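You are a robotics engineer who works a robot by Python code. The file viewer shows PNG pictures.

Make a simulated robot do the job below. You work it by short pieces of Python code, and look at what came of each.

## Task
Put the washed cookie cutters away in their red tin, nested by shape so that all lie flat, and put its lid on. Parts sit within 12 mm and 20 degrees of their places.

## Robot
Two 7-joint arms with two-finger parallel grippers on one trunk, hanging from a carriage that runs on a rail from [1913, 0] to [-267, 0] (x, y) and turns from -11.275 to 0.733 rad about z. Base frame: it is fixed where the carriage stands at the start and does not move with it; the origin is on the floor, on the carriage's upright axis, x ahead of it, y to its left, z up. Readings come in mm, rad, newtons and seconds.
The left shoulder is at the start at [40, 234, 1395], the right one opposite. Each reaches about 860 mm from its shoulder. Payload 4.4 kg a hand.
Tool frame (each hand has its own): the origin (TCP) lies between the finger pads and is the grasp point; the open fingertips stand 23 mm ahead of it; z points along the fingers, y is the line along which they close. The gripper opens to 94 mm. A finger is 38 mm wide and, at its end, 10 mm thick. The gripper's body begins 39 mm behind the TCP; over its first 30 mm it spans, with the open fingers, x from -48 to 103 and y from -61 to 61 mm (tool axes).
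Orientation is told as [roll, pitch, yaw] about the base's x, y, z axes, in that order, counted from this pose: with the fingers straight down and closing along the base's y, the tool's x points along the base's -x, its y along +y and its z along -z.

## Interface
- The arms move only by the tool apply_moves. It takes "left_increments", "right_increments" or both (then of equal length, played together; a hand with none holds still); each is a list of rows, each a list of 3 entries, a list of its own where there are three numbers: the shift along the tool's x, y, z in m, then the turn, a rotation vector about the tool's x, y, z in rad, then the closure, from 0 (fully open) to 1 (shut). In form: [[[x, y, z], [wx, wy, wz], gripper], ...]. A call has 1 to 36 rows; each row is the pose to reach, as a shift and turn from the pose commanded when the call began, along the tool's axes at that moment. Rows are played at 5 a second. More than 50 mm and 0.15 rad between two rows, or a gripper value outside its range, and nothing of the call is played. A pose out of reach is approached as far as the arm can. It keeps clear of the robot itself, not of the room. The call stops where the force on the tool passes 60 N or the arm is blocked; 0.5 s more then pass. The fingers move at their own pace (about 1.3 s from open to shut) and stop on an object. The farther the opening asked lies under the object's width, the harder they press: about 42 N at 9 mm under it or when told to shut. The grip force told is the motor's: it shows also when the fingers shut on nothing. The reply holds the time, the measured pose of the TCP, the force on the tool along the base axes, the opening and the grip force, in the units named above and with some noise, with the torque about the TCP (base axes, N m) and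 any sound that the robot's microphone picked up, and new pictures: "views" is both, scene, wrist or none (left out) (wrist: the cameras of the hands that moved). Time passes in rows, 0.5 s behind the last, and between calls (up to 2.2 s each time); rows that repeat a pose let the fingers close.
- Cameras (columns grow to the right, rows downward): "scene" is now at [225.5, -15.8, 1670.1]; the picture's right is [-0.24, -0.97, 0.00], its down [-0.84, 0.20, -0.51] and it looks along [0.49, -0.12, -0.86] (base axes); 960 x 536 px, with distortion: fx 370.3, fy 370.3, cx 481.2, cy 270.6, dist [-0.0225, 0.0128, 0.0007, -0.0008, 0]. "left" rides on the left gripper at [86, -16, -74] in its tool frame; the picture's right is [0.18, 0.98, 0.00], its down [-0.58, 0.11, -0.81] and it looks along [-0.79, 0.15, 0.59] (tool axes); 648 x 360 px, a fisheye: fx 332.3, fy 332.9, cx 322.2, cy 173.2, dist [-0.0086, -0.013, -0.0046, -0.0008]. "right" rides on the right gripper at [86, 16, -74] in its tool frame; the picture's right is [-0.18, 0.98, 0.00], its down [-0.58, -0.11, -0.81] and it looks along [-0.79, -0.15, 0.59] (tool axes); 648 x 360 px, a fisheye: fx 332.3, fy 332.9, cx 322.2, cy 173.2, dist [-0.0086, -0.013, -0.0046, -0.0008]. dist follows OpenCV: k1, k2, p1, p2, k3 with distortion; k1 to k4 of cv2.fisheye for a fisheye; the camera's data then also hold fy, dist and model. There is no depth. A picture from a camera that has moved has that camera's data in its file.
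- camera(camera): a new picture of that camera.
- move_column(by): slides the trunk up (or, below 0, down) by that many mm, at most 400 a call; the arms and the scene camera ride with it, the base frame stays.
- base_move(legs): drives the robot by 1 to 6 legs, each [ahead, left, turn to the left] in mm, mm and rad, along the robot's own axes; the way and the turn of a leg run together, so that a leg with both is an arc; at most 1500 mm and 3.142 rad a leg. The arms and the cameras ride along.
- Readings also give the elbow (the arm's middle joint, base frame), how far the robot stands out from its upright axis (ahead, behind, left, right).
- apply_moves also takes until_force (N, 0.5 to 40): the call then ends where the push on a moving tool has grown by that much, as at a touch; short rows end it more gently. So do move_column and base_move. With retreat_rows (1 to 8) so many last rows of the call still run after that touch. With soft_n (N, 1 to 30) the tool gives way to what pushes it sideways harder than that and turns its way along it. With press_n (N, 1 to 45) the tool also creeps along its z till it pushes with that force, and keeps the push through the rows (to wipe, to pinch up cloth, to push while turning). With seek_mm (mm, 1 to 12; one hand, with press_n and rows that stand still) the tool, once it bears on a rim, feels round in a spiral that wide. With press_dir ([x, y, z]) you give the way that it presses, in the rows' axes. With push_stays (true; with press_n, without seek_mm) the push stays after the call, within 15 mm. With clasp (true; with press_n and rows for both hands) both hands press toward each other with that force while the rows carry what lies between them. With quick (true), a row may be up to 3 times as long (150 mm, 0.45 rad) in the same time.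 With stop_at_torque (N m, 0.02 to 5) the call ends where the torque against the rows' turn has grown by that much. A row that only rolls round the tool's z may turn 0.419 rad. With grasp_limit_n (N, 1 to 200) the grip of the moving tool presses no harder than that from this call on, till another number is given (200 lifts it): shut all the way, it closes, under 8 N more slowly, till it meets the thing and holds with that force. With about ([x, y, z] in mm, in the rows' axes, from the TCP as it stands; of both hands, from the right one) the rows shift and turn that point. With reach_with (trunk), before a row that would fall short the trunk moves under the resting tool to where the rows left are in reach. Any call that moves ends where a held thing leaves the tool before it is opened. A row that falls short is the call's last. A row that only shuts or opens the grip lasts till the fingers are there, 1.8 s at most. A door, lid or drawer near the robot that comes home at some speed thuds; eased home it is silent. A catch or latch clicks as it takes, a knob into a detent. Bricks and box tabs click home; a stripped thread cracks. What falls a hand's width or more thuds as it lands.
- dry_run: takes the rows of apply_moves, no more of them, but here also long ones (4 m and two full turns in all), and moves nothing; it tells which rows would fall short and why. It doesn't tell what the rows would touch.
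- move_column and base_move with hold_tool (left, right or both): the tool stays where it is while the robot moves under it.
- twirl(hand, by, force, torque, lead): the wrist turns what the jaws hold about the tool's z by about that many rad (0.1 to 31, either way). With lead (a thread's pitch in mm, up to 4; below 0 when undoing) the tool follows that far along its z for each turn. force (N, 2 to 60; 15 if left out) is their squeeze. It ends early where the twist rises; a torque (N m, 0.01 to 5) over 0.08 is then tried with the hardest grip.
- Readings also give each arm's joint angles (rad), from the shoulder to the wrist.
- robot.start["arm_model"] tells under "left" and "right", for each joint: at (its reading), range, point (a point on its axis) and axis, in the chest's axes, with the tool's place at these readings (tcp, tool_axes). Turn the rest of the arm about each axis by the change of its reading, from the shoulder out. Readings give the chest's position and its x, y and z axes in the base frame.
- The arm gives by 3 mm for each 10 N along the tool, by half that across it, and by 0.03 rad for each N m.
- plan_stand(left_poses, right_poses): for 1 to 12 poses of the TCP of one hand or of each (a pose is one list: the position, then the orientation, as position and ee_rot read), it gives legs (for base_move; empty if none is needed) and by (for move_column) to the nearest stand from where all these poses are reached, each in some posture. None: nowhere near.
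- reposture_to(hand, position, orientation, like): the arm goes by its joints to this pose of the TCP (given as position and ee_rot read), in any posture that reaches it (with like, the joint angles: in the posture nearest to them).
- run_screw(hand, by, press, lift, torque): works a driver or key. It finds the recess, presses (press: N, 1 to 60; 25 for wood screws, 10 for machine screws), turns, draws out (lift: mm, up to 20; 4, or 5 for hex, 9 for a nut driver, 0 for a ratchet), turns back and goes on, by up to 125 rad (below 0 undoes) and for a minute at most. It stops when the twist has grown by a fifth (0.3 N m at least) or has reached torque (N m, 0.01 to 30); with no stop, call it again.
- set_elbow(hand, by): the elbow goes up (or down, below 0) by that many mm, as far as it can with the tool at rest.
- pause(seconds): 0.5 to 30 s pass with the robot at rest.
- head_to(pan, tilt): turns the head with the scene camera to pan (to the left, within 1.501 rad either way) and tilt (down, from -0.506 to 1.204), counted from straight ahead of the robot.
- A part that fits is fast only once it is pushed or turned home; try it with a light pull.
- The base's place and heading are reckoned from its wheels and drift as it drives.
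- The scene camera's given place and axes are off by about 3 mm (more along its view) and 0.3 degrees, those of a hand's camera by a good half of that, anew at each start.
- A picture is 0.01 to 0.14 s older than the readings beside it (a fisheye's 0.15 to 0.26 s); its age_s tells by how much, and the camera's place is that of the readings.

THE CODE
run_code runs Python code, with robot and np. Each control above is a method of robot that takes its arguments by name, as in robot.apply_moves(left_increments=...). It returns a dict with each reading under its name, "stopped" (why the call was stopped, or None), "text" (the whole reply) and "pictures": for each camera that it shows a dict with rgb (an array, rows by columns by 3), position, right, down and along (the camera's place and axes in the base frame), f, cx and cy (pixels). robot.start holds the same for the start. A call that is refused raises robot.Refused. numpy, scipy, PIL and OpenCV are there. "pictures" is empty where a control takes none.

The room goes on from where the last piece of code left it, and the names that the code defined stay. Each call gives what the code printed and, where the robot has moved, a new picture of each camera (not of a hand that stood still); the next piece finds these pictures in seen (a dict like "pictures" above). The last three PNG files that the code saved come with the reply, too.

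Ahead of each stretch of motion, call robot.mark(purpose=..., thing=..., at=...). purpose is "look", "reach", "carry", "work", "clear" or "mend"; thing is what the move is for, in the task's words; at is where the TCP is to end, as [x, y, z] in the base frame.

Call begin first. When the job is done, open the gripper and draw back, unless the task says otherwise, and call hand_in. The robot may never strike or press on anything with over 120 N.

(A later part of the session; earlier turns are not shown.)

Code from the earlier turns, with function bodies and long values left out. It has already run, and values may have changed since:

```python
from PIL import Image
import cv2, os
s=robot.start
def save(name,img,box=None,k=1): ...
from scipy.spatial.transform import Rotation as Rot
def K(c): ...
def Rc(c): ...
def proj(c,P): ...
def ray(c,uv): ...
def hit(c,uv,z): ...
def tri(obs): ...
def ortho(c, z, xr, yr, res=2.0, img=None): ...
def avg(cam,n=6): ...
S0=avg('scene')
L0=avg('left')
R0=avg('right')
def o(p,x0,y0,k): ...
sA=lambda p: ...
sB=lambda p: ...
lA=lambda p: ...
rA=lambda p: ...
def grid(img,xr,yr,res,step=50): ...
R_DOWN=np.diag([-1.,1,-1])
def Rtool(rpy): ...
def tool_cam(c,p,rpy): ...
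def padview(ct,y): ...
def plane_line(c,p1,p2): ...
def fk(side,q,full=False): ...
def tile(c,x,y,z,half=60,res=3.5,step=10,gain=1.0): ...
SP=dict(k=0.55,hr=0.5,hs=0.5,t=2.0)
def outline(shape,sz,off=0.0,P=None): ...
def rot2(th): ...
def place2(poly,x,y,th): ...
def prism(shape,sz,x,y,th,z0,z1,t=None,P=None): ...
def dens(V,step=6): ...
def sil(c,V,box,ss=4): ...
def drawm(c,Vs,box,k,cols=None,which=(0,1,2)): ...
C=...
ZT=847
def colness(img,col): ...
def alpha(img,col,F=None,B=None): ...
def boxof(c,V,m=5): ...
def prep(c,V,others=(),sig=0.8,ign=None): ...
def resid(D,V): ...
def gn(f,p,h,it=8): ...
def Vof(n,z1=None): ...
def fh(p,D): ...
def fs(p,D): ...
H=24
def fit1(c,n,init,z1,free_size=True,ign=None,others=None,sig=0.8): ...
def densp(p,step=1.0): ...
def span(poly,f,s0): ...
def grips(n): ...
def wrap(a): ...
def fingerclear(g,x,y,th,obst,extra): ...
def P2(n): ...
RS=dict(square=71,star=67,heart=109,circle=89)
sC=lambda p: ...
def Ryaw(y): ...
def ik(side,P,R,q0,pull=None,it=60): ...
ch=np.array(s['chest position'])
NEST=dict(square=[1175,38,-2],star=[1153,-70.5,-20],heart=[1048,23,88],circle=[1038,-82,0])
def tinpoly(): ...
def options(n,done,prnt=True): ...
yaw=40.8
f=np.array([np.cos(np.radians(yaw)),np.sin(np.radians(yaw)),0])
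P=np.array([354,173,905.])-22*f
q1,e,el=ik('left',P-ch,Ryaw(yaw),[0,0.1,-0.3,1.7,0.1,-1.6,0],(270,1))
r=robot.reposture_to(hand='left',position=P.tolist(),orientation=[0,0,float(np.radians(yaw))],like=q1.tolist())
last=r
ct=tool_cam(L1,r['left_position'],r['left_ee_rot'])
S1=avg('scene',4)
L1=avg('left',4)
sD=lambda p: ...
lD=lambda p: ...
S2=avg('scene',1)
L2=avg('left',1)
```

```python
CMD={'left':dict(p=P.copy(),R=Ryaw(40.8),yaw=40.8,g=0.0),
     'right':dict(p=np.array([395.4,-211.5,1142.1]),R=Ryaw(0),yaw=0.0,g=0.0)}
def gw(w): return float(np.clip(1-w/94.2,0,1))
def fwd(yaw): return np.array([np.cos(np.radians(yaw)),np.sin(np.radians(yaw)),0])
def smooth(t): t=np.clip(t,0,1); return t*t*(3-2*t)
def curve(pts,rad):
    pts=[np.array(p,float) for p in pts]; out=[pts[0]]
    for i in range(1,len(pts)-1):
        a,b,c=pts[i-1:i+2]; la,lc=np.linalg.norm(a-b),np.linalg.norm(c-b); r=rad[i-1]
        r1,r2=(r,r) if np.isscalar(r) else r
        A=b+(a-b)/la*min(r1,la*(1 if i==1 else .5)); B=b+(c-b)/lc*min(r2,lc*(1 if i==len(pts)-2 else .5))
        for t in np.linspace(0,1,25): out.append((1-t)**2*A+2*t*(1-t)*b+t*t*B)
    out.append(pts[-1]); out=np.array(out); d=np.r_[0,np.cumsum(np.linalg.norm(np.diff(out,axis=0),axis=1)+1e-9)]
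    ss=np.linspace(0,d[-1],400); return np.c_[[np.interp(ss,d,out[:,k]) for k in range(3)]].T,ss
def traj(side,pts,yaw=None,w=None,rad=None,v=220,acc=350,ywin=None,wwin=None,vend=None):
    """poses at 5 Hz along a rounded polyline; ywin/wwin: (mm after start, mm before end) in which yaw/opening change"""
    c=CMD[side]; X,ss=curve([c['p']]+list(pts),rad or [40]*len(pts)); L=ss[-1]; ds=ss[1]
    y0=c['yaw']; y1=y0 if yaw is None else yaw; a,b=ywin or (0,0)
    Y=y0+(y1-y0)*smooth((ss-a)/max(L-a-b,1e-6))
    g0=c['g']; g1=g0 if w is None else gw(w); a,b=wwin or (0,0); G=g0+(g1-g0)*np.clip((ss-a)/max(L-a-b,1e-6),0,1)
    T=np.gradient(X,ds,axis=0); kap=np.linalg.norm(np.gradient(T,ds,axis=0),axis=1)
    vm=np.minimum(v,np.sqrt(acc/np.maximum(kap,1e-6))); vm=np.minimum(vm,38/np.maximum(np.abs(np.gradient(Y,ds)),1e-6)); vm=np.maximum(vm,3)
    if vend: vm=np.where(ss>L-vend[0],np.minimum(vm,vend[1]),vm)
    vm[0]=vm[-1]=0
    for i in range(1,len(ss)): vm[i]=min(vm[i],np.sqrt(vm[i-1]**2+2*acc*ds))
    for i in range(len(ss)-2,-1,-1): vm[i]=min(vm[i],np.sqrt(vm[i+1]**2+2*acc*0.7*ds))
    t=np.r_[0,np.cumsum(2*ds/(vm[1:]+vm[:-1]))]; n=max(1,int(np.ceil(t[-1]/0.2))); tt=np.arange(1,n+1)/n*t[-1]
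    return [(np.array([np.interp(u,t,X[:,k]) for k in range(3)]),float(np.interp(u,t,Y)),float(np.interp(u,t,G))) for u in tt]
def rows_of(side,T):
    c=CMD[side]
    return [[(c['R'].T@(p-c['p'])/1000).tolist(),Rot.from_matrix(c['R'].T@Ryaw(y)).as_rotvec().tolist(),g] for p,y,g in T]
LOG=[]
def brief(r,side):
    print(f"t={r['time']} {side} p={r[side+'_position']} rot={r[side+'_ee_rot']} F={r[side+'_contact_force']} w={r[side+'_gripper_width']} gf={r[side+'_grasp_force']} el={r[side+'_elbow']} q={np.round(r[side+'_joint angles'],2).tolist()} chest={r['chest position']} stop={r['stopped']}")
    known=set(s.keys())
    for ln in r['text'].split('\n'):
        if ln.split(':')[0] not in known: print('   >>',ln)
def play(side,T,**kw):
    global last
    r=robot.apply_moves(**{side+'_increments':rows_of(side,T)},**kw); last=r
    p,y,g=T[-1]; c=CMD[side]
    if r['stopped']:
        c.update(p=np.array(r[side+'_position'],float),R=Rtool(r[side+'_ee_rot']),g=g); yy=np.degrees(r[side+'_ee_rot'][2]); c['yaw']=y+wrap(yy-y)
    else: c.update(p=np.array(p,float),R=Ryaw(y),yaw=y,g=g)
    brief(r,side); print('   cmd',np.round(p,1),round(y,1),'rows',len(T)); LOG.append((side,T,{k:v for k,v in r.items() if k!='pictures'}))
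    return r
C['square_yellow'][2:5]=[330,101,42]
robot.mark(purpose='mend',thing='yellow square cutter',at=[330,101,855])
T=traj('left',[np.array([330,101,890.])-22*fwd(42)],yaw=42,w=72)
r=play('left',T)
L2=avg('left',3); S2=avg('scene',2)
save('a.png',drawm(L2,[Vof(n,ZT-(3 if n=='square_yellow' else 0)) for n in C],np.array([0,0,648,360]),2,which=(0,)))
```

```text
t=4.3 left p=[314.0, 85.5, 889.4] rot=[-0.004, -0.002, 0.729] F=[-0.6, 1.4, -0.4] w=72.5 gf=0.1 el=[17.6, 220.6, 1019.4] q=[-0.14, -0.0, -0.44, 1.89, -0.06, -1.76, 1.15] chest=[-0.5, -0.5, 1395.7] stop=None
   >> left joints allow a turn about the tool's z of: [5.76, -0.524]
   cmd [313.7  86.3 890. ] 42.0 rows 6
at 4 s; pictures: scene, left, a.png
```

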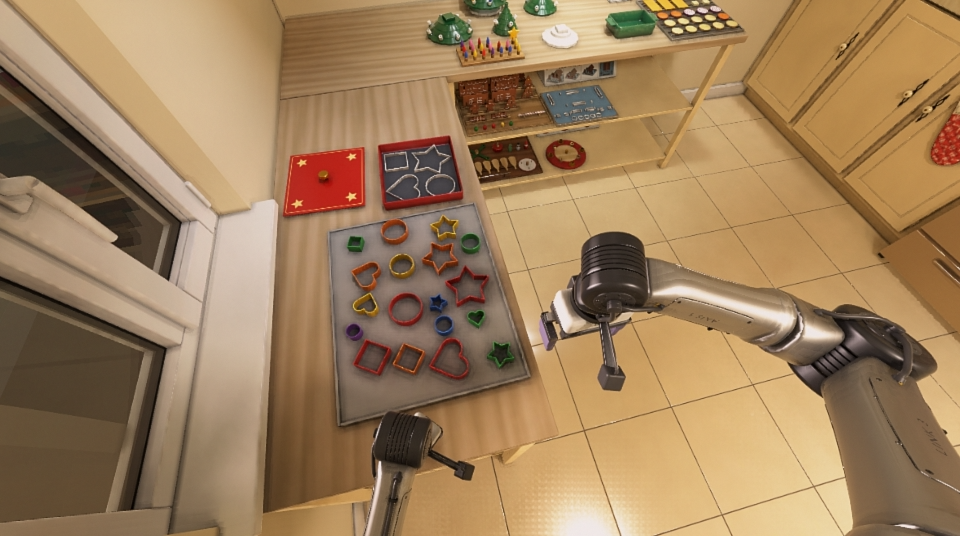

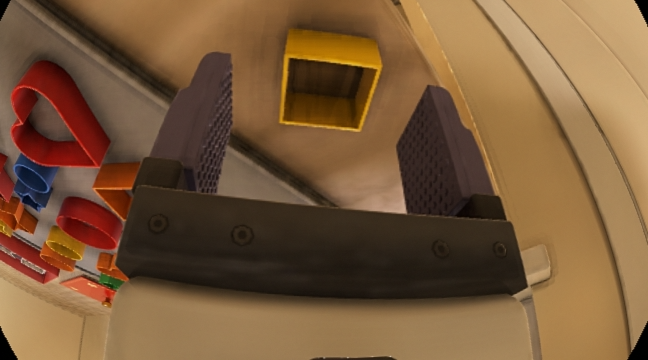

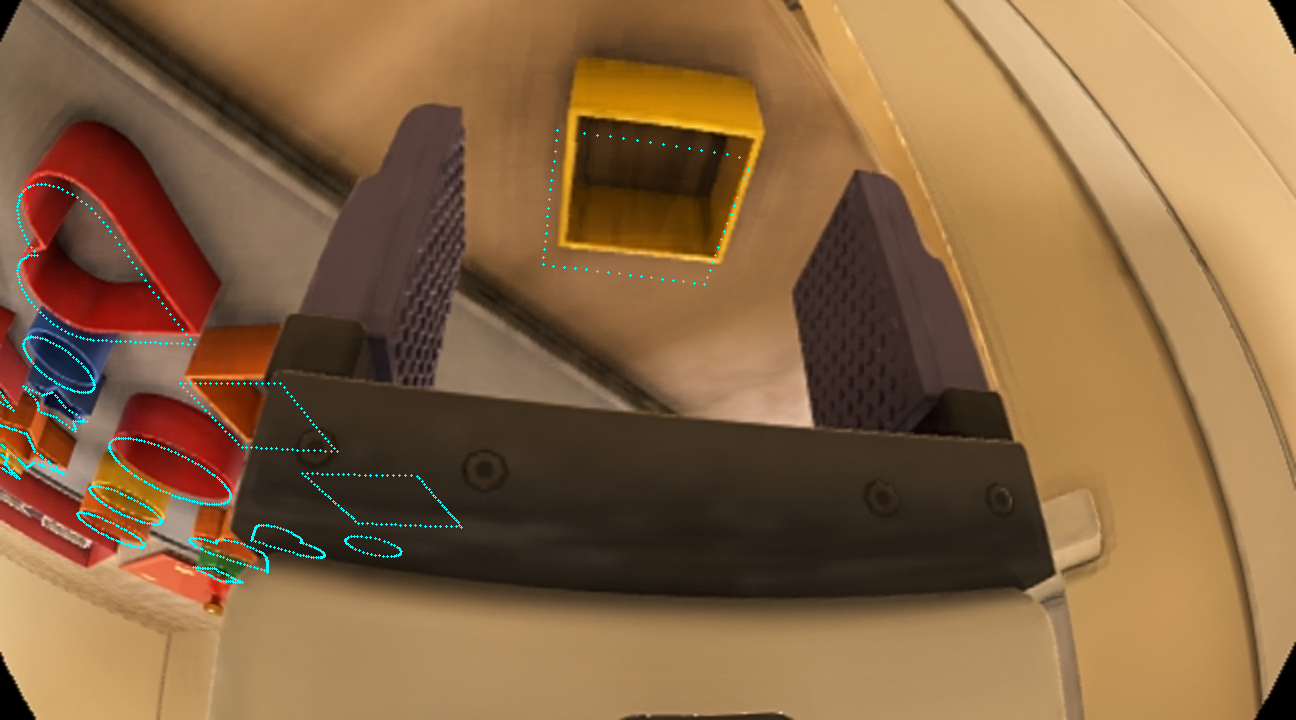

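```python
from scipy.ndimage import map_coordinates
HUE=dict(red=(358,11),orange=(21,9),yellow=(42,9),green=(115,45),blue=(218,30),purple=(285,35))
def member(img,col):
    f=img.astype(np.float32)/255; hsv=cv2.cvtColor(f,cv2.COLOR_RGB2HSV)
    if col=='ridge': return np.clip(f.mean(2)*2,0,1)*np.clip((0.6-hsv[...,1])/0.15,0,1)
    h0,wd=HUE[col]; dh=np.abs(wrap(hsv[...,0]-h0)); s0=dict(red=.45,orange=.55,yellow=.55,green=.2,blue=.2,purple=.25)[col]
    return np.clip((1.5*wd-dh)/wd,0,1)*np.clip((hsv[...,1]-s0)/0.3,0,1)
def OB(n,x,y,th,z1,sz=None,h=None,t=None,shape=None,col=None):
    return dict(n=n,shape=shape or n.split('_')[0],col=col or n.split('_')[1],x=x,y=y,th=th,z=z1,sz=C[n][1] if sz is None else sz,h=H if h is None else h,t=SP['t'] if t is None else t)
def Vo(ob):
    P_=dict(SP); P_.update({k:ob[k] for k in ('k','r','L') if k in ob})
    return prism(ob['shape'],ob['sz'],ob['x'],ob['y'],np.radians(ob['th']),ob['z']-ob['h'],ob['z'],t=ob['t'],P=P_)
def walls(Vs):
    S_=[]
    for V in Vs:
        for a in (0,1): S_.append(np.c_[V[a][:,:2],np.roll(V[a],-1,0)[:,:2],V[2][:,2],V[0][:,2]])
    return np.vstack(S_) if S_ else np.zeros((0,6))
def finger_walls(p,yaw,w):
    S_=[]
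    for sg in (1,-1):
        for th_,za,zb in ((8,-23.5,60),(11,-15,60),(16,8,60)):
            q=place2(np.array([[19.8,sg*(w/2-.8)],[-19.8,sg*(w/2-.8)],[-19.8,sg*(w/2+th_)],[19.8,sg*(w/2+th_)]]),p[0],p[1],np.radians(yaw))
            S_.append(np.c_[q,np.roll(q,-1,0),np.full(4,p[2]+za),np.full(4,p[2]+zb)])
    return np.vstack(S_)
def blocked(cp,Pt,W,eps=0.35):
    if len(W)==0: return np.zeros(len(Pt),bool)
    d=Pt-cp; e=W[:,2:4]-W[:,:2]; a=W[:,:2]-cp[:2]
    den=d[:,None,0]*e[None,:,1]-d[:,None,1]*e[None,:,0]; den=np.where(np.abs(den)<1e-9,1e-9,den)
    t=(a[:,0]*e[:,1]-a[:,1]*e[:,0])[None]/den; u=(a[None,:,0]*d[:,None,1]-a[None,:,1]*d[:,None,0])/den
    z=cp[2]+t*d[:,None,2]; L=np.linalg.norm(d,axis=1)[:,None]
    return ((u>=0)&(u<=1)&(t>0)&(t<1-eps/L)&(z>=W[:,4])&(z<=W[:,5])).any(1)
def bodymask(side,uv):
    u=uv[:,0] if side=='left' else 644.4-uv[:,0]
    lim=np.interp(u,[0,90,95,140,512,530,548,648],[360,360,150,181,217,217,360,360])
    return uv[:,1]>lim-3
def samples(V,step):
    n=V.shape[1]; I=[];F=[]
    for i in range(n):
        L=np.linalg.norm(V[0,(i+1)%n]-V[0,i]); m=max(1,int(round(L/step))); mar=min(.45,1.2/L) if L>9 else 0
        for j in range(m): I.append(i); F.append(mar+(1-2*mar)*(j+.5)/m)
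    return np.array(I),np.array(F)
def epts(V,E,I,F):
    n=V.shape[1]; a=V[E,I]; b=V[E,(I+1)%n]; return a+(b-a)*F[:,None],b-a
def efit(cams,ob,free=('x','y','th'),others=(),Rs=(8,4,2.5,1.5,1.3),step=1.2,verbose=True,edges=None):
    """cams: picture dicts (with optional 'side','fw' finger walls,'oth' extra occluders); silhouette edges of ob"""
    if isinstance(cams,dict): cams=[cams]
    ob=dict(ob); free=[k for k in free if not(k=='th' and ob['shape']=='circle')]; I0,F0=samples(Vo(ob),step)
    hh={k:(0.002 if k in('k','r','L') else .1) for k in free}
    for k in free:
        if k not in ob: ob[k]=SP[k]
    maps=[(cv2.GaussianBlur(member(c['rgb'],ob['col']),(0,0),1.0),cv2.GaussianBlur(c['rgb'].astype(np.float32),(0,0),0.7)) for c in cams]
    for R_ in Rs:
        V=Vo(ob); OBS=[]
        for c,(A,RGB) in zip(cams,maps):
            cp=c['position']; W=walls([V]+[Vo(o_) for o_ in list(others)+c.get('oth',[])])
            if 'fw' in c: W=np.vstack([W,c['fw']])
            pt,tg=epts(V,np.zeros_like(I0),I0,F0); nr=np.c_[tg[:,1],-tg[:,0]]; nr/=np.linalg.norm(nr,axis=1)[:,None]
            vw=cp[:2]-pt[:,:2]; face=(nr*vw).sum(1)>0   # outer face seen
            # silhouette: outer side and inner side of each wall piece
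            E=np.r_[np.where(face,2,0),np.where(face,1,3)]; I=np.r_[I0,I0]; F=np.r_[F0,F0]; sg=np.r_[np.ones(len(I0)),-np.ones(len(I0))]
            if edges=='top' or c.get('edges')=='top': k_=E<2; E,I,F,sg=E[k_],I[k_],F[k_],sg[k_]
            pt,tg=epts(V,E,I,F); nr=np.c_[tg[:,1],-tg[:,0],np.zeros(len(tg))]; nr*=(sg/np.linalg.norm(nr,axis=1))[:,None]
            uv=proj(c,pt); tv=proj(c,pt+tg*1e-3)-uv; nv=np.c_[tv[:,1],-tv[:,0]]; nv/=np.linalg.norm(nv,axis=1)[:,None]
            nv*=np.sign(((proj(c,pt+nr*.1)-uv)*nv).sum(1))[:,None]
            hgt,wid=A.shape; ok=(uv[:,0]>3)&(uv[:,0]<wid-4)&(uv[:,1]>3)&(uv[:,1]<hgt-4)&~blocked(cp,pt+nr*.25,W)&~blocked(cp,pt+nr*.9,W)&~blocked(cp,pt-nr*.5+np.array([0,0,.3]),walls([Vo(o_) for o_ in list(others)+c.get('oth',[])]))
            if 'side' in c: ok&=~bodymask(c['side'],uv)
            # same-colour background (own far wall behind): use plain colour gradient only at the fine stages
            dr=pt+nr*.6-cp; far=cp+dr*((ob['z']-ob['h']-cp[2])/dr[:,2])[:,None]; own=blocked(cp,far,walls([V]),0.01)
            if R_>2: ok&=~own
            if not ok.any(): continue
            E,I,F,uv,nv,own=E[ok],I[ok],F[ok],uv[ok],nv[ok],own[ok]
            ts=np.arange(-R_-.5,R_+.51,.25); g=uv[:,None]+ts[None,:,None]*nv[:,None]; co=[g[...,1],g[...,0]]
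            if R_>2:
                pr=map_coordinates(A,co,order=1,mode='nearest'); G=-(pr[:,4:]-pr[:,:-4]); thr=.04
            else:
                pr=np.stack([map_coordinates(RGB[...,k],co,order=3,mode='nearest') for k in range(3)],-1); G=np.linalg.norm(pr[:,4:]-pr[:,:-4],axis=2); thr=7
            tm=ts[2:-2]; j=G.argmax(1); gm=G.max(1); good=(j>0)&(j<len(tm)-1)&(gm>thr); j=np.clip(j,1,len(tm)-2); a_=np.arange(len(j))
            dd=.5*(G[a_,j-1]-G[a_,j+1])/np.minimum(G[a_,j-1]-2*G[a_,j]+G[a_,j+1],-1e-9); off=tm[j]+.25*np.clip(dd,-1,1)
            OBS.append((c,E[good],I[good],F[good],(uv+off[:,None]*nv)[good],nv[good],np.minimum(gm[good]/(4*thr),1)*np.where(own[good],.5,1),len(good)))
        def f(q):
            o2=dict(ob); o2.update(zip(free,q)); V=Vo(o2)
            return np.concatenate([((proj(c,epts(V,E,I,F)[0])-m)*nv).sum(1) for c,E,I,F,m,nv,w,_ in OBS])
        w0=np.concatenate([o_[6] for o_ in OBS]); q=np.array([ob[k] for k in free],float); h=np.array([hh[k] for k in free])
        for it in range(6):
            r_=f(q); J=np.array([(f(q+e)-r_) for e in np.diag(h)]).T; w=w0/(1+(r_/max(.35,R_/3/(1+it/3)))**2)
            Hs=(J*w[:,None]).T@J+1e-4*np.eye(len(q)); q=q+np.linalg.solve(Hs,-(J*w[:,None]).T@r_)*h
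        ob.update(zip(free,q.tolist()))
    r_=f(q); ob['rms']=float(np.sqrt((w*r_**2).sum()/w.sum())); ob['sd']=dict(zip(free,(np.sqrt(np.diag(np.linalg.inv(Hs)))*h*.6).round(2).tolist()))
    ob['nin']=(int((np.abs(r_)<.7).sum()),sum(o_[7] for o_ in OBS)); ob['obs']=[o_[4] for o_ in OBS]
    if verbose: print(ob['n'],{k:round(ob[k],3 if k in 'krL' else 2) for k in free},'rms',round(ob['rms'],2),'in',ob['nin'],'sd',list(ob['sd'].values()))
    return ob
def show(name,c,obs,k=4,box=None,gain=1.0,m=14,ret=False):
    Vs=[Vo(o_) for o_ in obs]
    if box is None: box=boxof(c,np.concatenate(Vs,1),m)
    box=np.array(box); k=min(k,1300/(box[2]-box[0]),1100/(box[3]-box[1]))
    im=cv2.resize(np.clip(255*(c['rgb'][box[1]:box[3],box[0]:box[2]]/255.)**(1/gain),0,255).astype(np.uint8),None,fx=k,fy=k,interpolation=cv2.INTER_CUBIC)
    W=walls(Vs); W=np.vstack([W,c['fw']]) if 'fw' in c else W
    for V in Vs:
        D=dens(V,2.0)
        for a in range(4):
            nr=D[0]-D[1]; nr/=np.linalg.norm(nr,axis=1)[:,None]; vis=~blocked(c['position'],D[a]+nr*(.3 if a%2==0 else -.3),W)
            for p in ((proj(c,D[a][vis])-box[:2]+.5)*k-.5).reshape(-1,2): cv2.circle(im,(int(round(p[0])),int(round(p[1]))),1,(0,255,255) if a<2 else (255,255,255),-1)
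    if ret: return im
    Image.fromarray(im).save(name)
def tag(c,side,r):
    c['side']=side; c['tcp']=np.array(r[side+'_position']); c['rpy']=np.array(r[side+'_ee_rot']); c['cmd']=dict(CMD[side])
    c['fw']=finger_walls(CMD[side]['p'],CMD[side]['yaw'],r[side+'_gripper_width']); return c
tag(L2,'left',r)
ct=tool_cam(L2,r['left_position'],r['left_ee_rot']); print(ct['position'],ct['along'],ct['right'])
ob=efit(L2,OB('square_yellow',325,101,42,844))
o2=efit(L2,ob,free=('x','y','th','z','t','h'),Rs=(2.5,1.5,1.3,1.3))
show('a.png',L2,[o2],k=7)
```

```text
[ 85.87849879 -18.25821529 -74.69947136] [-0.79279916  0.15200691  0.59018347] [ 0.18579144  0.98258859 -0.00350195]
square_yellow {'x': 322.96, 'y': 98.09, 'th': 43.65} rms 0.38 in (115, 266) sd [0.06, 0.05, 0.2]
square_yellow {'x': 324.91, 'y': 100.02, 'th': 44.04, 'z': 840.4, 't': 1.65, 'h': 24.4} rms 0.17 in (261, 266) sd [0.13, 0.16, 0.13, 0.2, 0.08, 0.21]
at 4 s; pictures: a.png
```

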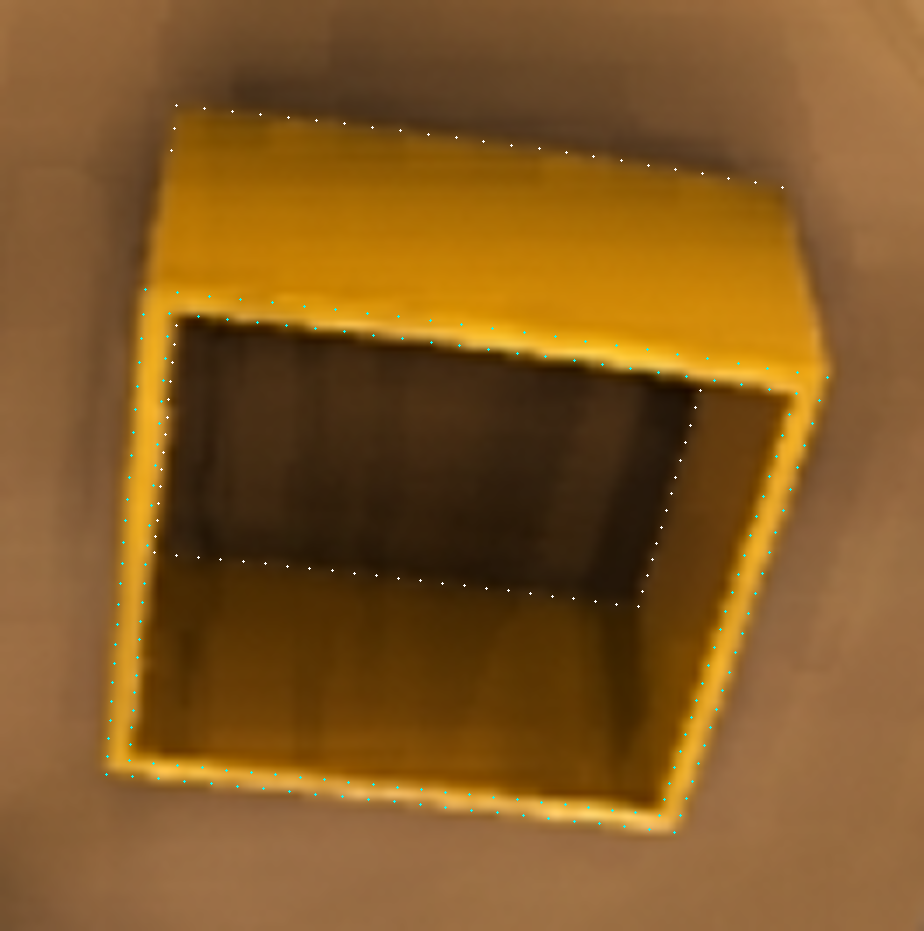

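```python
SP['t']=1.6; H=24.5
G=np.array([324.2,99.4,853.])-2*fwd(44)
robot.mark(purpose='reach',thing='yellow square cutter',at=G.round().tolist())
T=traj('left',[G+[0,0,18],G],yaw=44,w=56,rad=[12],v=120,ywin=(0,15),wwin=(0,5))
T=T+[(T[-1][0],T[-1][1],1.0)]
r=play('left',T,grasp_limit_n=15,views='wrist')
c=r['pictures']['left']; ct=tool_cam(c,r['left_position'],r['left_ee_rot']); print(ct['position'],ct['along'],ct['right'],c['position'])
L3=tag(avg('left',3),'left',r); print(L3['position'])
ob=efit(L3,OB('square_yellow',324.5,99.6,44,841),free=('x','y','th','z'))
o3=efit(L3,ob,free=('x','y','th','z','t','h'),Rs=(2.5,1.5,1.3,1.3))
show('a.png',L3,[o3],k=6)
```

```text
t=7.2 left p=[323.8, 98.6, 854.3] rot=[-0.003, 0.003, 0.768] F=[0.5, -0.3, -0.5] w=43.6 gf=12.6 el=[19.7, 222.3, 1021.7] q=[-0.13, 0.0, -0.39, 1.77, -0.04, -1.65, 1.16] chest=[-0.5, -0.5, 1395.7] stop=None
   >> left joints allow a turn about the tool's z of: [5.76, -0.698]
   cmd [322.8  98.  853. ] 44.0 rows 6
[ 87.2206047  -15.73657574 -73.29178876] [-0.79449909  0.14745666  0.58907944] [ 0.18209652  0.98332659 -0.00060368] [272.   27.  927.9]
[272.   27.  927.9]
square_yellow {'x': 328.02, 'y': 102.65, 'th': 44.39, 'z': 838.43} rms 0.37 in (83, 188) sd [0.19, 0.21, 0.23, 0.19]
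square_yellow {'x': 327.0, 'y': 102.92, 'th': 43.69, 'z': 838.73, 't': 0.66, 'h': 24.39} rms 0.23 in (132, 189) sd [0.37, 0.54, 0.2, 0.5, 0.24, 0.5]
at 7 s; pictures: scene, left, a.png
```

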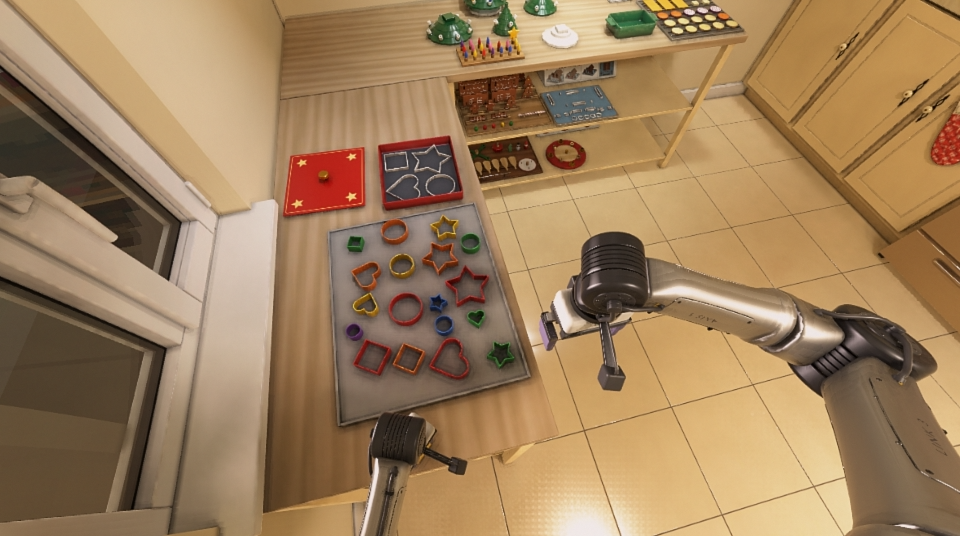

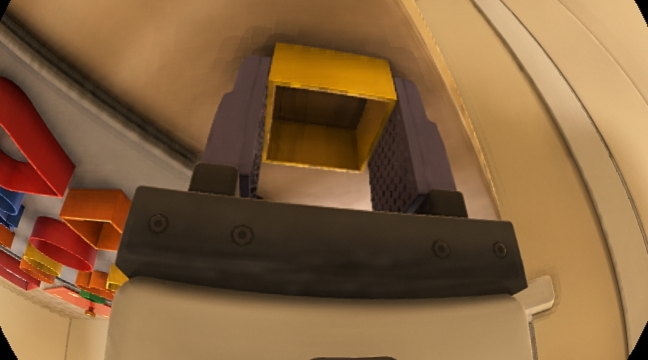

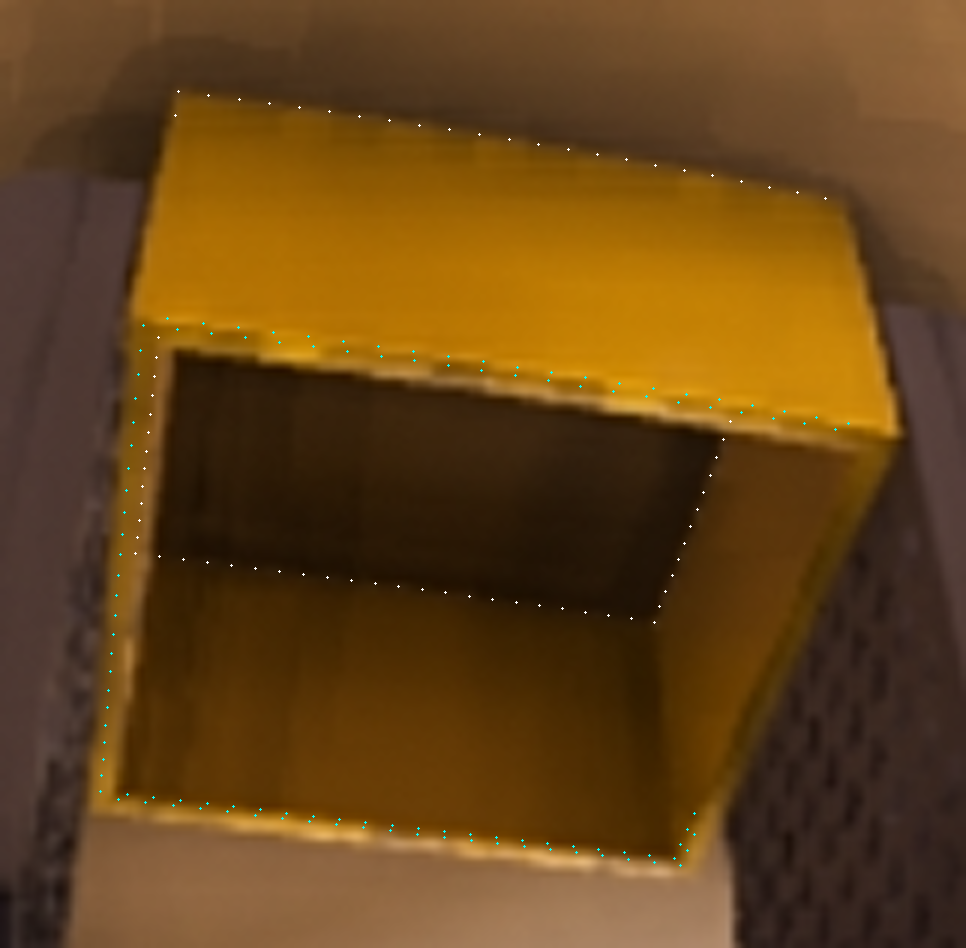

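```python
R1=avg('right',2)
for c in (R0,R1): print(c['position'],c['along'],c['right'])
for c,p,yaw in ((L1,P,40.8),(L2,L2['cmd']['p'],42),(L3,L3['cmd']['p'],44)):
    ct=tool_cam(c,p,[0,0,np.radians(yaw)]); print('vs cmd',ct['position'].round(2),ct['along'].round(4),ct['right'].round(4))
for r_,c in ((s,L0),(LOG[0][2],L2),(LOG[1][2],L3)):
    p,R_=fk('left',r_['left_joint angles']); p=p+r_['chest position']; rpy=Rot.from_matrix(R_@R_DOWN).as_euler('xyz')
    ct=tool_cam(c,p,rpy); print('vs fk',ct['position'].round(2),ct['along'].round(4),ct['right'].round(4),'fk-read',(p-r_['left_position']).round(1),(rpy-r_['left_ee_rot']).round(4))
d=np.abs(R1['rgb'].astype(int)-R0['rgb']).mean(); print(d)
print(cv2.phaseCorrelate(R0['rgb'][:200,150:450,1].astype(np.float32),R1['rgb'][:200,150:450,1].astype(np.float32)))
```

```text
[ 311.5 -195.4 1218.3] [ 0.7926 -0.1488 -0.5913] [0.1846 0.9828 0.0001]
[ 311.5 -195.4 1218.3] [ 0.7926 -0.1487 -0.5913] [0.1846 0.9828 0.0001]
vs cmd [ 87.43 -17.04 -75.4 ] [-0.7932  0.1448  0.5915] [0.1837 0.983  0.0057]
vs cmd [ 86.36 -18.42 -74.  ] [-0.7946  0.1464  0.5892] [0.1818 0.9833 0.0008]
vs cmd [ 85.84 -15.82 -74.9 ] [-0.7927  0.1457  0.5919] [0.1822 0.9833 0.0018]
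vs fk [ 85.53 -16.52 -73.25] [-0.7919  0.1481  0.5924] [0.1839 0.9829 0.0001] fk-read [0.9 0.4 0.8] [-0.0005  0.0004 -0.0015]
vs fk [ 85.1  -17.98 -73.14] [-0.7937  0.15    0.5894] [ 0.1852  0.9827 -0.0007] fk-read [-0.6 -0.6  1.5] [0.0026 0.0015 0.0006]
vs fk [ 85.31 -16.16 -73.76] [-0.7932  0.1476  0.5908] [ 0.1828  0.9832 -0.0002] fk-read [-1.5 -0.9 -0.3] [ 0.0008 -0.002  -0.0007]
1.4354881115683584
((-0.03249972259123979, -0.006017105703122638), 0.9630408223470052)
at 7 s; pictures: none, as the robot has not moved
```

```python
def finger_walls(p,yaw,w):
    S_=[]
    for sg in (1,-1):
        for th_,za,zb in ((9,-24,60),(12,-15,60),(17,8,60)):
            q=place2(np.array([[20,sg*(w/2+2.5)],[-20,sg*(w/2+2.5)],[-20,sg*(w/2+th_)],[20,sg*(w/2+th_)]]),p[0],p[1],np.radians(yaw))
            S_.append(np.c_[q,np.roll(q,-1,0),np.full(4,p[2]+za),np.full(4,p[2]+zb)])
    return np.vstack(S_)
L0.update(side='left',tcp=np.array(s['left_position']),rpy=np.array(s['left_ee_rot']),cmd=dict(p=np.array(s['left_position']),yaw=0),fw=finger_walls(s['left_position'],0,92))
R0.update(side='right',tcp=np.array(s['right_position']),rpy=np.array(s['right_ee_rot']),cmd=dict(p=np.array(s['right_position']),yaw=0),fw=finger_walls(s['right_position'],0,90))
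L1.update(side='left',tcp=np.array([336.6,158.1,905.0]),rpy=np.array([-0.006,-0.003,0.714]),cmd=dict(p=P.copy(),yaw=40.8),fw=finger_walls(P,40.8,92))
L2['fw']=finger_walls(L2['cmd']['p'],42,71); L3['fw']=finger_walls(L3['cmd']['p'],44,44)
MOUNT={}
def setmount(side,pos,along,right):
    a=np.array(along)/np.linalg.norm(along); r_=np.array(right)-a*(a@right); r_/=np.linalg.norm(r_); MOUNT[side]=(np.array(pos,float),np.array([r_,np.cross(a,r_),a]))
setmount('left',[86,-16.5,-74.4],[-0.7927,0.148,0.5912],[0.183,0.983,0])
setmount('right',[85,16.2,-75],[-0.793,-0.149,0.5907],[-0.184,0.983,0])
def recam(c,src='tcp',mount=None):
    if src=='given': return c
    p,R_=(c['tcp'],Rtool(c['rpy'])) if src=='tcp' else (c['cmd']['p'],Ryaw(c['cmd']['yaw']))
    mp,mR=mount or MOUNT[c['side']]; d=dict(c); d['position']=p+R_@mp; d['right'],d['down'],d['along']=mR@R_.T; return d
def OBn(n,z=845): v=C[n]; return OB(n,v[2],v[3],v[4],z)
for src in ('given','tcp','cmd'):
    print(src)
    for n in ('heart_red','circle_red'):
        for c in (L1,L2,L3):
            try: efit(recam(c,src),OBn(n),others=[OBn(k) for k in C if k!=n and k!='square_yellow'])
            except Exception as e: print('x',e)
    for c in (L2,L3): efit(recam(c,src),OB('square_yellow',325,100,44,840.5),free=('x','y','th','z'),Rs=(6,3,1.5,1.5,1.3))
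o3=efit(L3,OB('square_yellow',325,100,44,840.5),free=('x','y','th','z'),Rs=(6,3,1.5,1.5,1.3)); o3=efit(L3,o3,free=('x','y','th','z','t','h'),Rs=(2,1.5,1.3,1.3))
show('a.png',L3,[o3],k=6)
```

```text
given
heart_red {'x': 491.08, 'y': -7.93, 'th': 96.53} rms 0.28 in (109, 174) sd [0.1, 0.1, 0.22]
heart_red {'x': 488.17, 'y': -7.29, 'th': 96.6} rms 0.27 in (244, 372) sd [0.08, 0.09, 0.21]
heart_red {'x': 491.01, 'y': -5.76, 'th': 96.43} rms 0.29 in (101, 207) sd [0.11, 0.14, 0.26]
circle_red {'x': 643.68, 'y': 74.71} rms 0.28 in (288, 342) sd [0.14, 0.11]
circle_red {'x': 637.87, 'y': 75.85} rms 0.36 in (114, 175) sd [0.3, 0.16]
circle_red {'x': 644.62, 'y': 77.74} rms 0.29 in (166, 234) sd [0.33, 0.18]
square_yellow {'x': 324.97, 'y': 100.09, 'th': 44.04, 'z': 840.33} rms 0.17 in (262, 266) sd [0.07, 0.1, 0.13, 0.15]
square_yellow {'x': 325.66, 'y': 101.96, 'th': 43.77, 'z': 841.46} rms 0.19 in (235, 260) sd [0.06, 0.08, 0.12, 0.11]
tcp
heart_red {'x': 489.99, 'y': -6.34, 'th': 96.73} rms 0.2 in (125, 173) sd [0.1, 0.1, 0.22]
heart_red {'x': 487.3, 'y': -6.96, 'th': 96.66} rms 0.28 in (237, 372) sd [0.08, 0.09, 0.21]
heart_red {'x': 494.21, 'y': -4.97, 'th': 96.67} rms 0.24 in (118, 211) sd [0.11, 0.14, 0.26]
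circle_red {'x': 642.37, 'y': 76.46} rms 0.28 in (293, 341) sd [0.14, 0.1]
circle_red {'x': 637.56, 'y': 75.8} rms 0.35 in (119, 174) sd [0.3, 0.16]
circle_red {'x': 648.41, 'y': 77.91} rms 0.3 in (191, 245) sd [0.31, 0.15]
square_yellow {'x': 324.18, 'y': 100.8, 'th': 43.92, 'z': 839.85} rms 0.17 in (259, 266) sd [0.07, 0.09, 0.13, 0.15]
square_yellow {'x': 326.88, 'y': 102.14, 'th': 43.84, 'z': 842.28} rms 0.19 in (235, 260) sd [0.06, 0.08, 0.12, 0.11]
cmd
heart_red {'x': 488.24, 'y': -5.74, 'th': 96.42} rms 0.16 in (124, 169) sd [0.09, 0.1, 0.22]
heart_red {'x': 486.71, 'y': -5.53, 'th': 96.7} rms 0.24 in (249, 372) sd [0.07, 0.09, 0.21]
heart_red {'x': 489.59, 'y': -6.39, 'th': 96.52} rms 0.25 in (138, 206) sd [0.09, 0.13, 0.25]
circle_red {'x': 638.69, 'y': 76.76} rms 0.3 in (225, 339) sd [0.14, 0.11]
circle_red {'x': 635.49, 'y': 77.84} rms 0.36 in (103, 175) sd [0.3, 0.17]
circle_red {'x': 638.93, 'y': 79.02} rms 0.29 in (120, 218) sd [0.41, 0.26]
square_yellow {'x': 323.53, 'y': 101.71, 'th': 44.12, 'z': 840.44} rms 0.17 in (258, 266) sd [0.07, 0.1, 0.13, 0.15]
square_yellow {'x': 325.81, 'y': 101.59, 'th': 43.82, 'z': 841.04} rms 0.2 in (235, 260) sd [0.06, 0.08, 0.12, 0.11]
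square_yellow {'x': 325.66, 'y': 101.96, 'th': 43.77, 'z': 841.46} rms 0.19 in (235, 260) sd [0.06, 0.08, 0.12, 0.11]
square_yellow {'x': 325.59, 'y': 101.84, 'th': 43.73, 'z': 841.55, 't': 1.69, 'h': 24.38} rms 0.19 in (235, 260) sd [0.11, 0.14, 0.12, 0.14, 0.08, 0.18]
at 7 s; pictures: a.png
```

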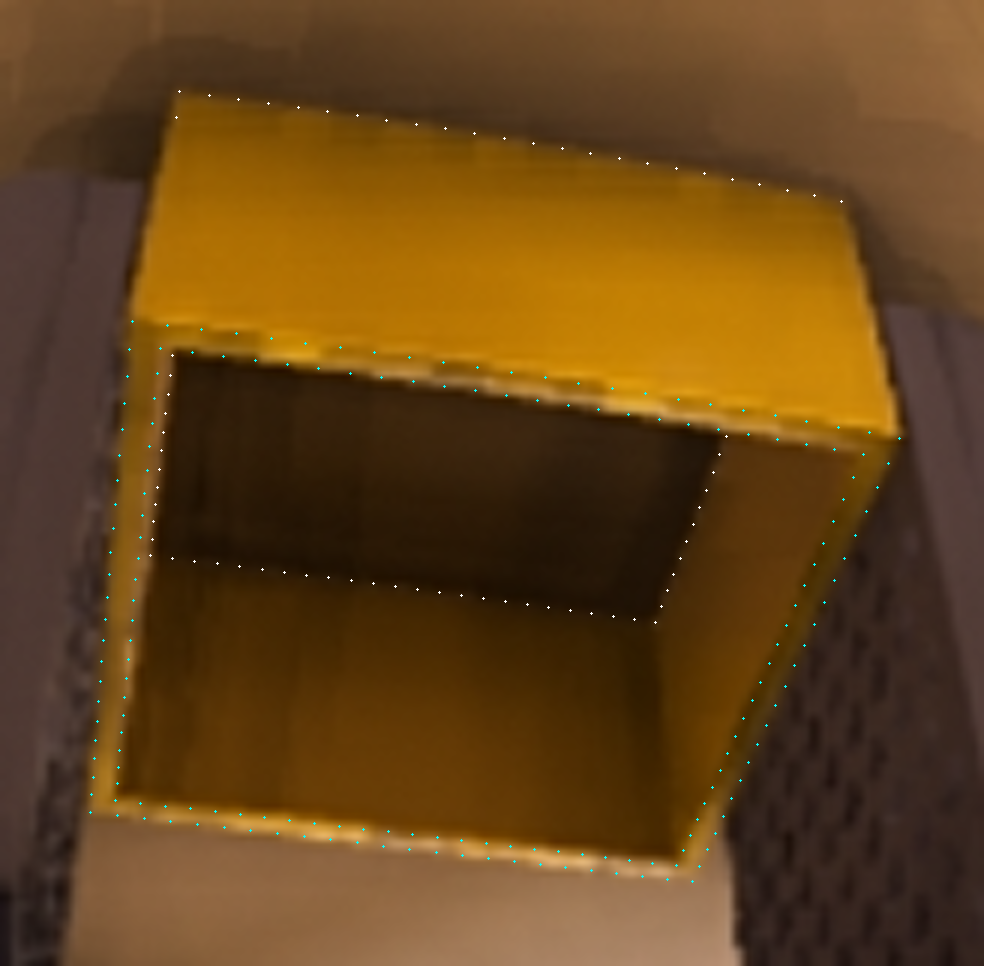

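```python
robot.mark(purpose='carry',thing='yellow square cutter',at=[1175,38,858])
p0=CMD['left']['p']
T=traj('left',[p0+[0,0,70],[490,40,925]],yaw=-2,rad=[45],ywin=(15,0))
r=play('left',T)
L4=tag(avg('left',2),'left',r)
r=robot.base_move(legs=[[640,0,0]]); print(r['text']); rb=r
```

```text
t=10.2 left p=[490.1, 38.9, 924.3] rot=[0.0, -0.001, -0.032] F=[0.4, -0.5, 0.1] w=43.6 gf=12.4 el=[212.0, 214.0, 1065.2] q=[0.41, -0.02, -0.57, 1.39, 0.2, -1.74, 0.54] chest=[-0.5, -0.5, 1395.0] stop=None
   >> left joints allow a turn about the tool's z of: [4.189, -0.873]
   cmd [490.  40. 925.] -2.0 rows 13
time: 14.0
left_position: [1132.6, 37.0, 924.1]
left_ee_rot: [0.0, -0.002, -0.041]
left_contact_force: [0.1, 0.4, 0.3]
left_ft_torque: [0.03, 0.02, 0.01]
left_gripper_width: 43.6
left_grasp_force: 12.5
left_joint angles: [0.407, -0.017, -0.569, 1.388, 0.202, -1.74, 0.539]
left_elbow: [856.7, 209.7, 1058.2]
right_position: [1035.6, -214.1, 1141.8]
right_ee_rot: [-0.001, 0.002, -0.006]
right_contact_force: [0.5, 0.2, -0.1]
right_ft_torque: [0.0, 0.0, 0.05]
right_gripper_width: 94.1
right_grasp_force: 0.0
right_joint angles: [0.836, 0.834, -0.981, 2.227, -1.951, 1.85, -1.948]
right_elbow: [891.2, -495.6, 1227.6]
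trunk travel left (down, up): [-611.0, 159.0]
robot x, y, heading: [643.1, -1.4, -0.005]
stands out: [544.0, 94.0, 301.0, 573.0]
chest position: [641.4, 0.5, 1393.4]
chest axes: [[1.0, -0.0073, 0.0002], [0.0073, 1.0, 0.0001], [-0.0002, -0.0001, 1.0]]
head pan, tilt: [-0.237, 1.037]
at 14 s; pictures: scene, right, left
```

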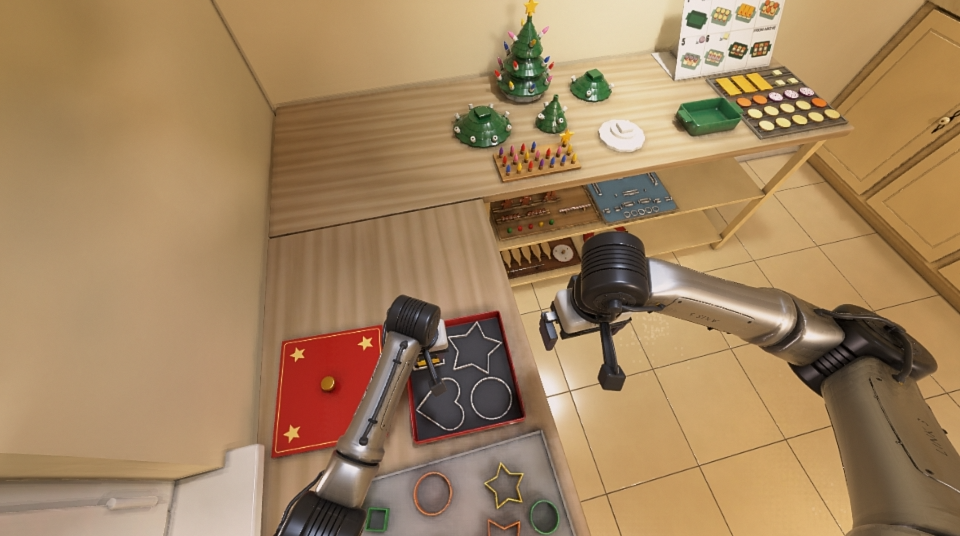

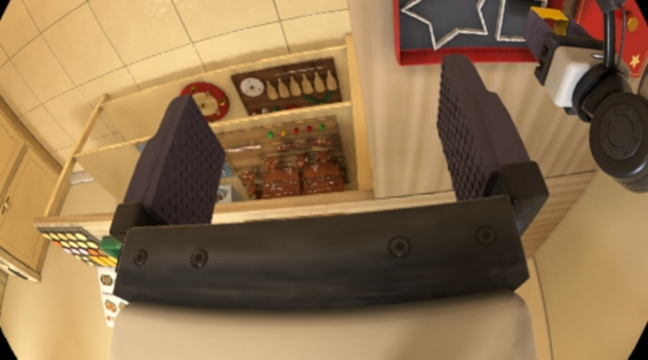

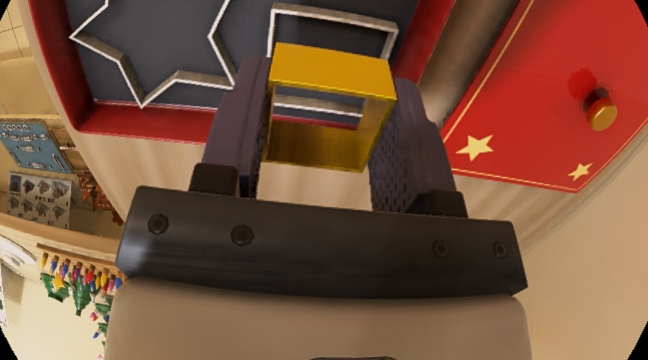

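```python
CMD['left'].update(p=np.array([1131.7,37.2,925.]),yaw=-2.3,R=Ryaw(-2.3)); CMD['right'].update(p=np.array([1035.7,-214,1142.]),yaw=-0.3,R=Ryaw(-0.3))
S3=avg('scene',6); L5=tag(avg('left',4),'left',rb); R2=tag(avg('right',4),'right',rb)
print(S3['position'],S3['along'])
l5=recam(L5,'cmd')
def RO(sh,z=830,h=7,t=1.6): N=NEST[sh]; return OB('ridge_'+sh,N[0],N[1],N[2],z,sz=RS[sh],h=h,t=t,shape=sh,col='ridge')
held=efit(l5,OB('square_yellow',1135.5,37.5,-2.5,925-12),free=('x','y','th','z'),Rs=(6,3,1.5,1.5,1.3))
show('a.png',l5,[held,RO('square'),RO('star')],box=(60,0,430,180))
xr,yr=(950,1260),(-180,130)
save('b.png',grid(ortho(S3,830,xr,yr,3.5),xr,yr,3.5))
for n in ('circle_orange','star_yellow','circle_green','square_green'):
    v=C[n]; p,e=fit1(S3,n,[v[2],v[3],v[4],v[1]],845,others=[Vof(k) for k in C if k!=n]); print(n,np.round(v[2:5],1),p.round(1),round(e,2))
```

```text
[ 867.4  -17.  1669.8] [ 0.4942 -0.1234 -0.8605]
square_yellow {'x': 1136.54, 'y': 37.44, 'th': -2.51, 'z': 912.66} rms 0.25 in (207, 260) sd [0.1, 0.06, 0.13, 0.12]
circle_orange [887.1  74.3   0. ] [883.5  76.7   0.   69.9] 0.17
star_yellow [865.  -65.3  -2. ] [861.  -62.6  -1.8  42.1] 0.38
circle_green [ 798.3 -123.     0. ] [ 794.6 -120.8    0.    52.8] 0.18
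square_green [871.3 183.2 -18.3] [867.  186.  -18.   34.5] 0.15
at 14 s; pictures: a.png, b.png
```

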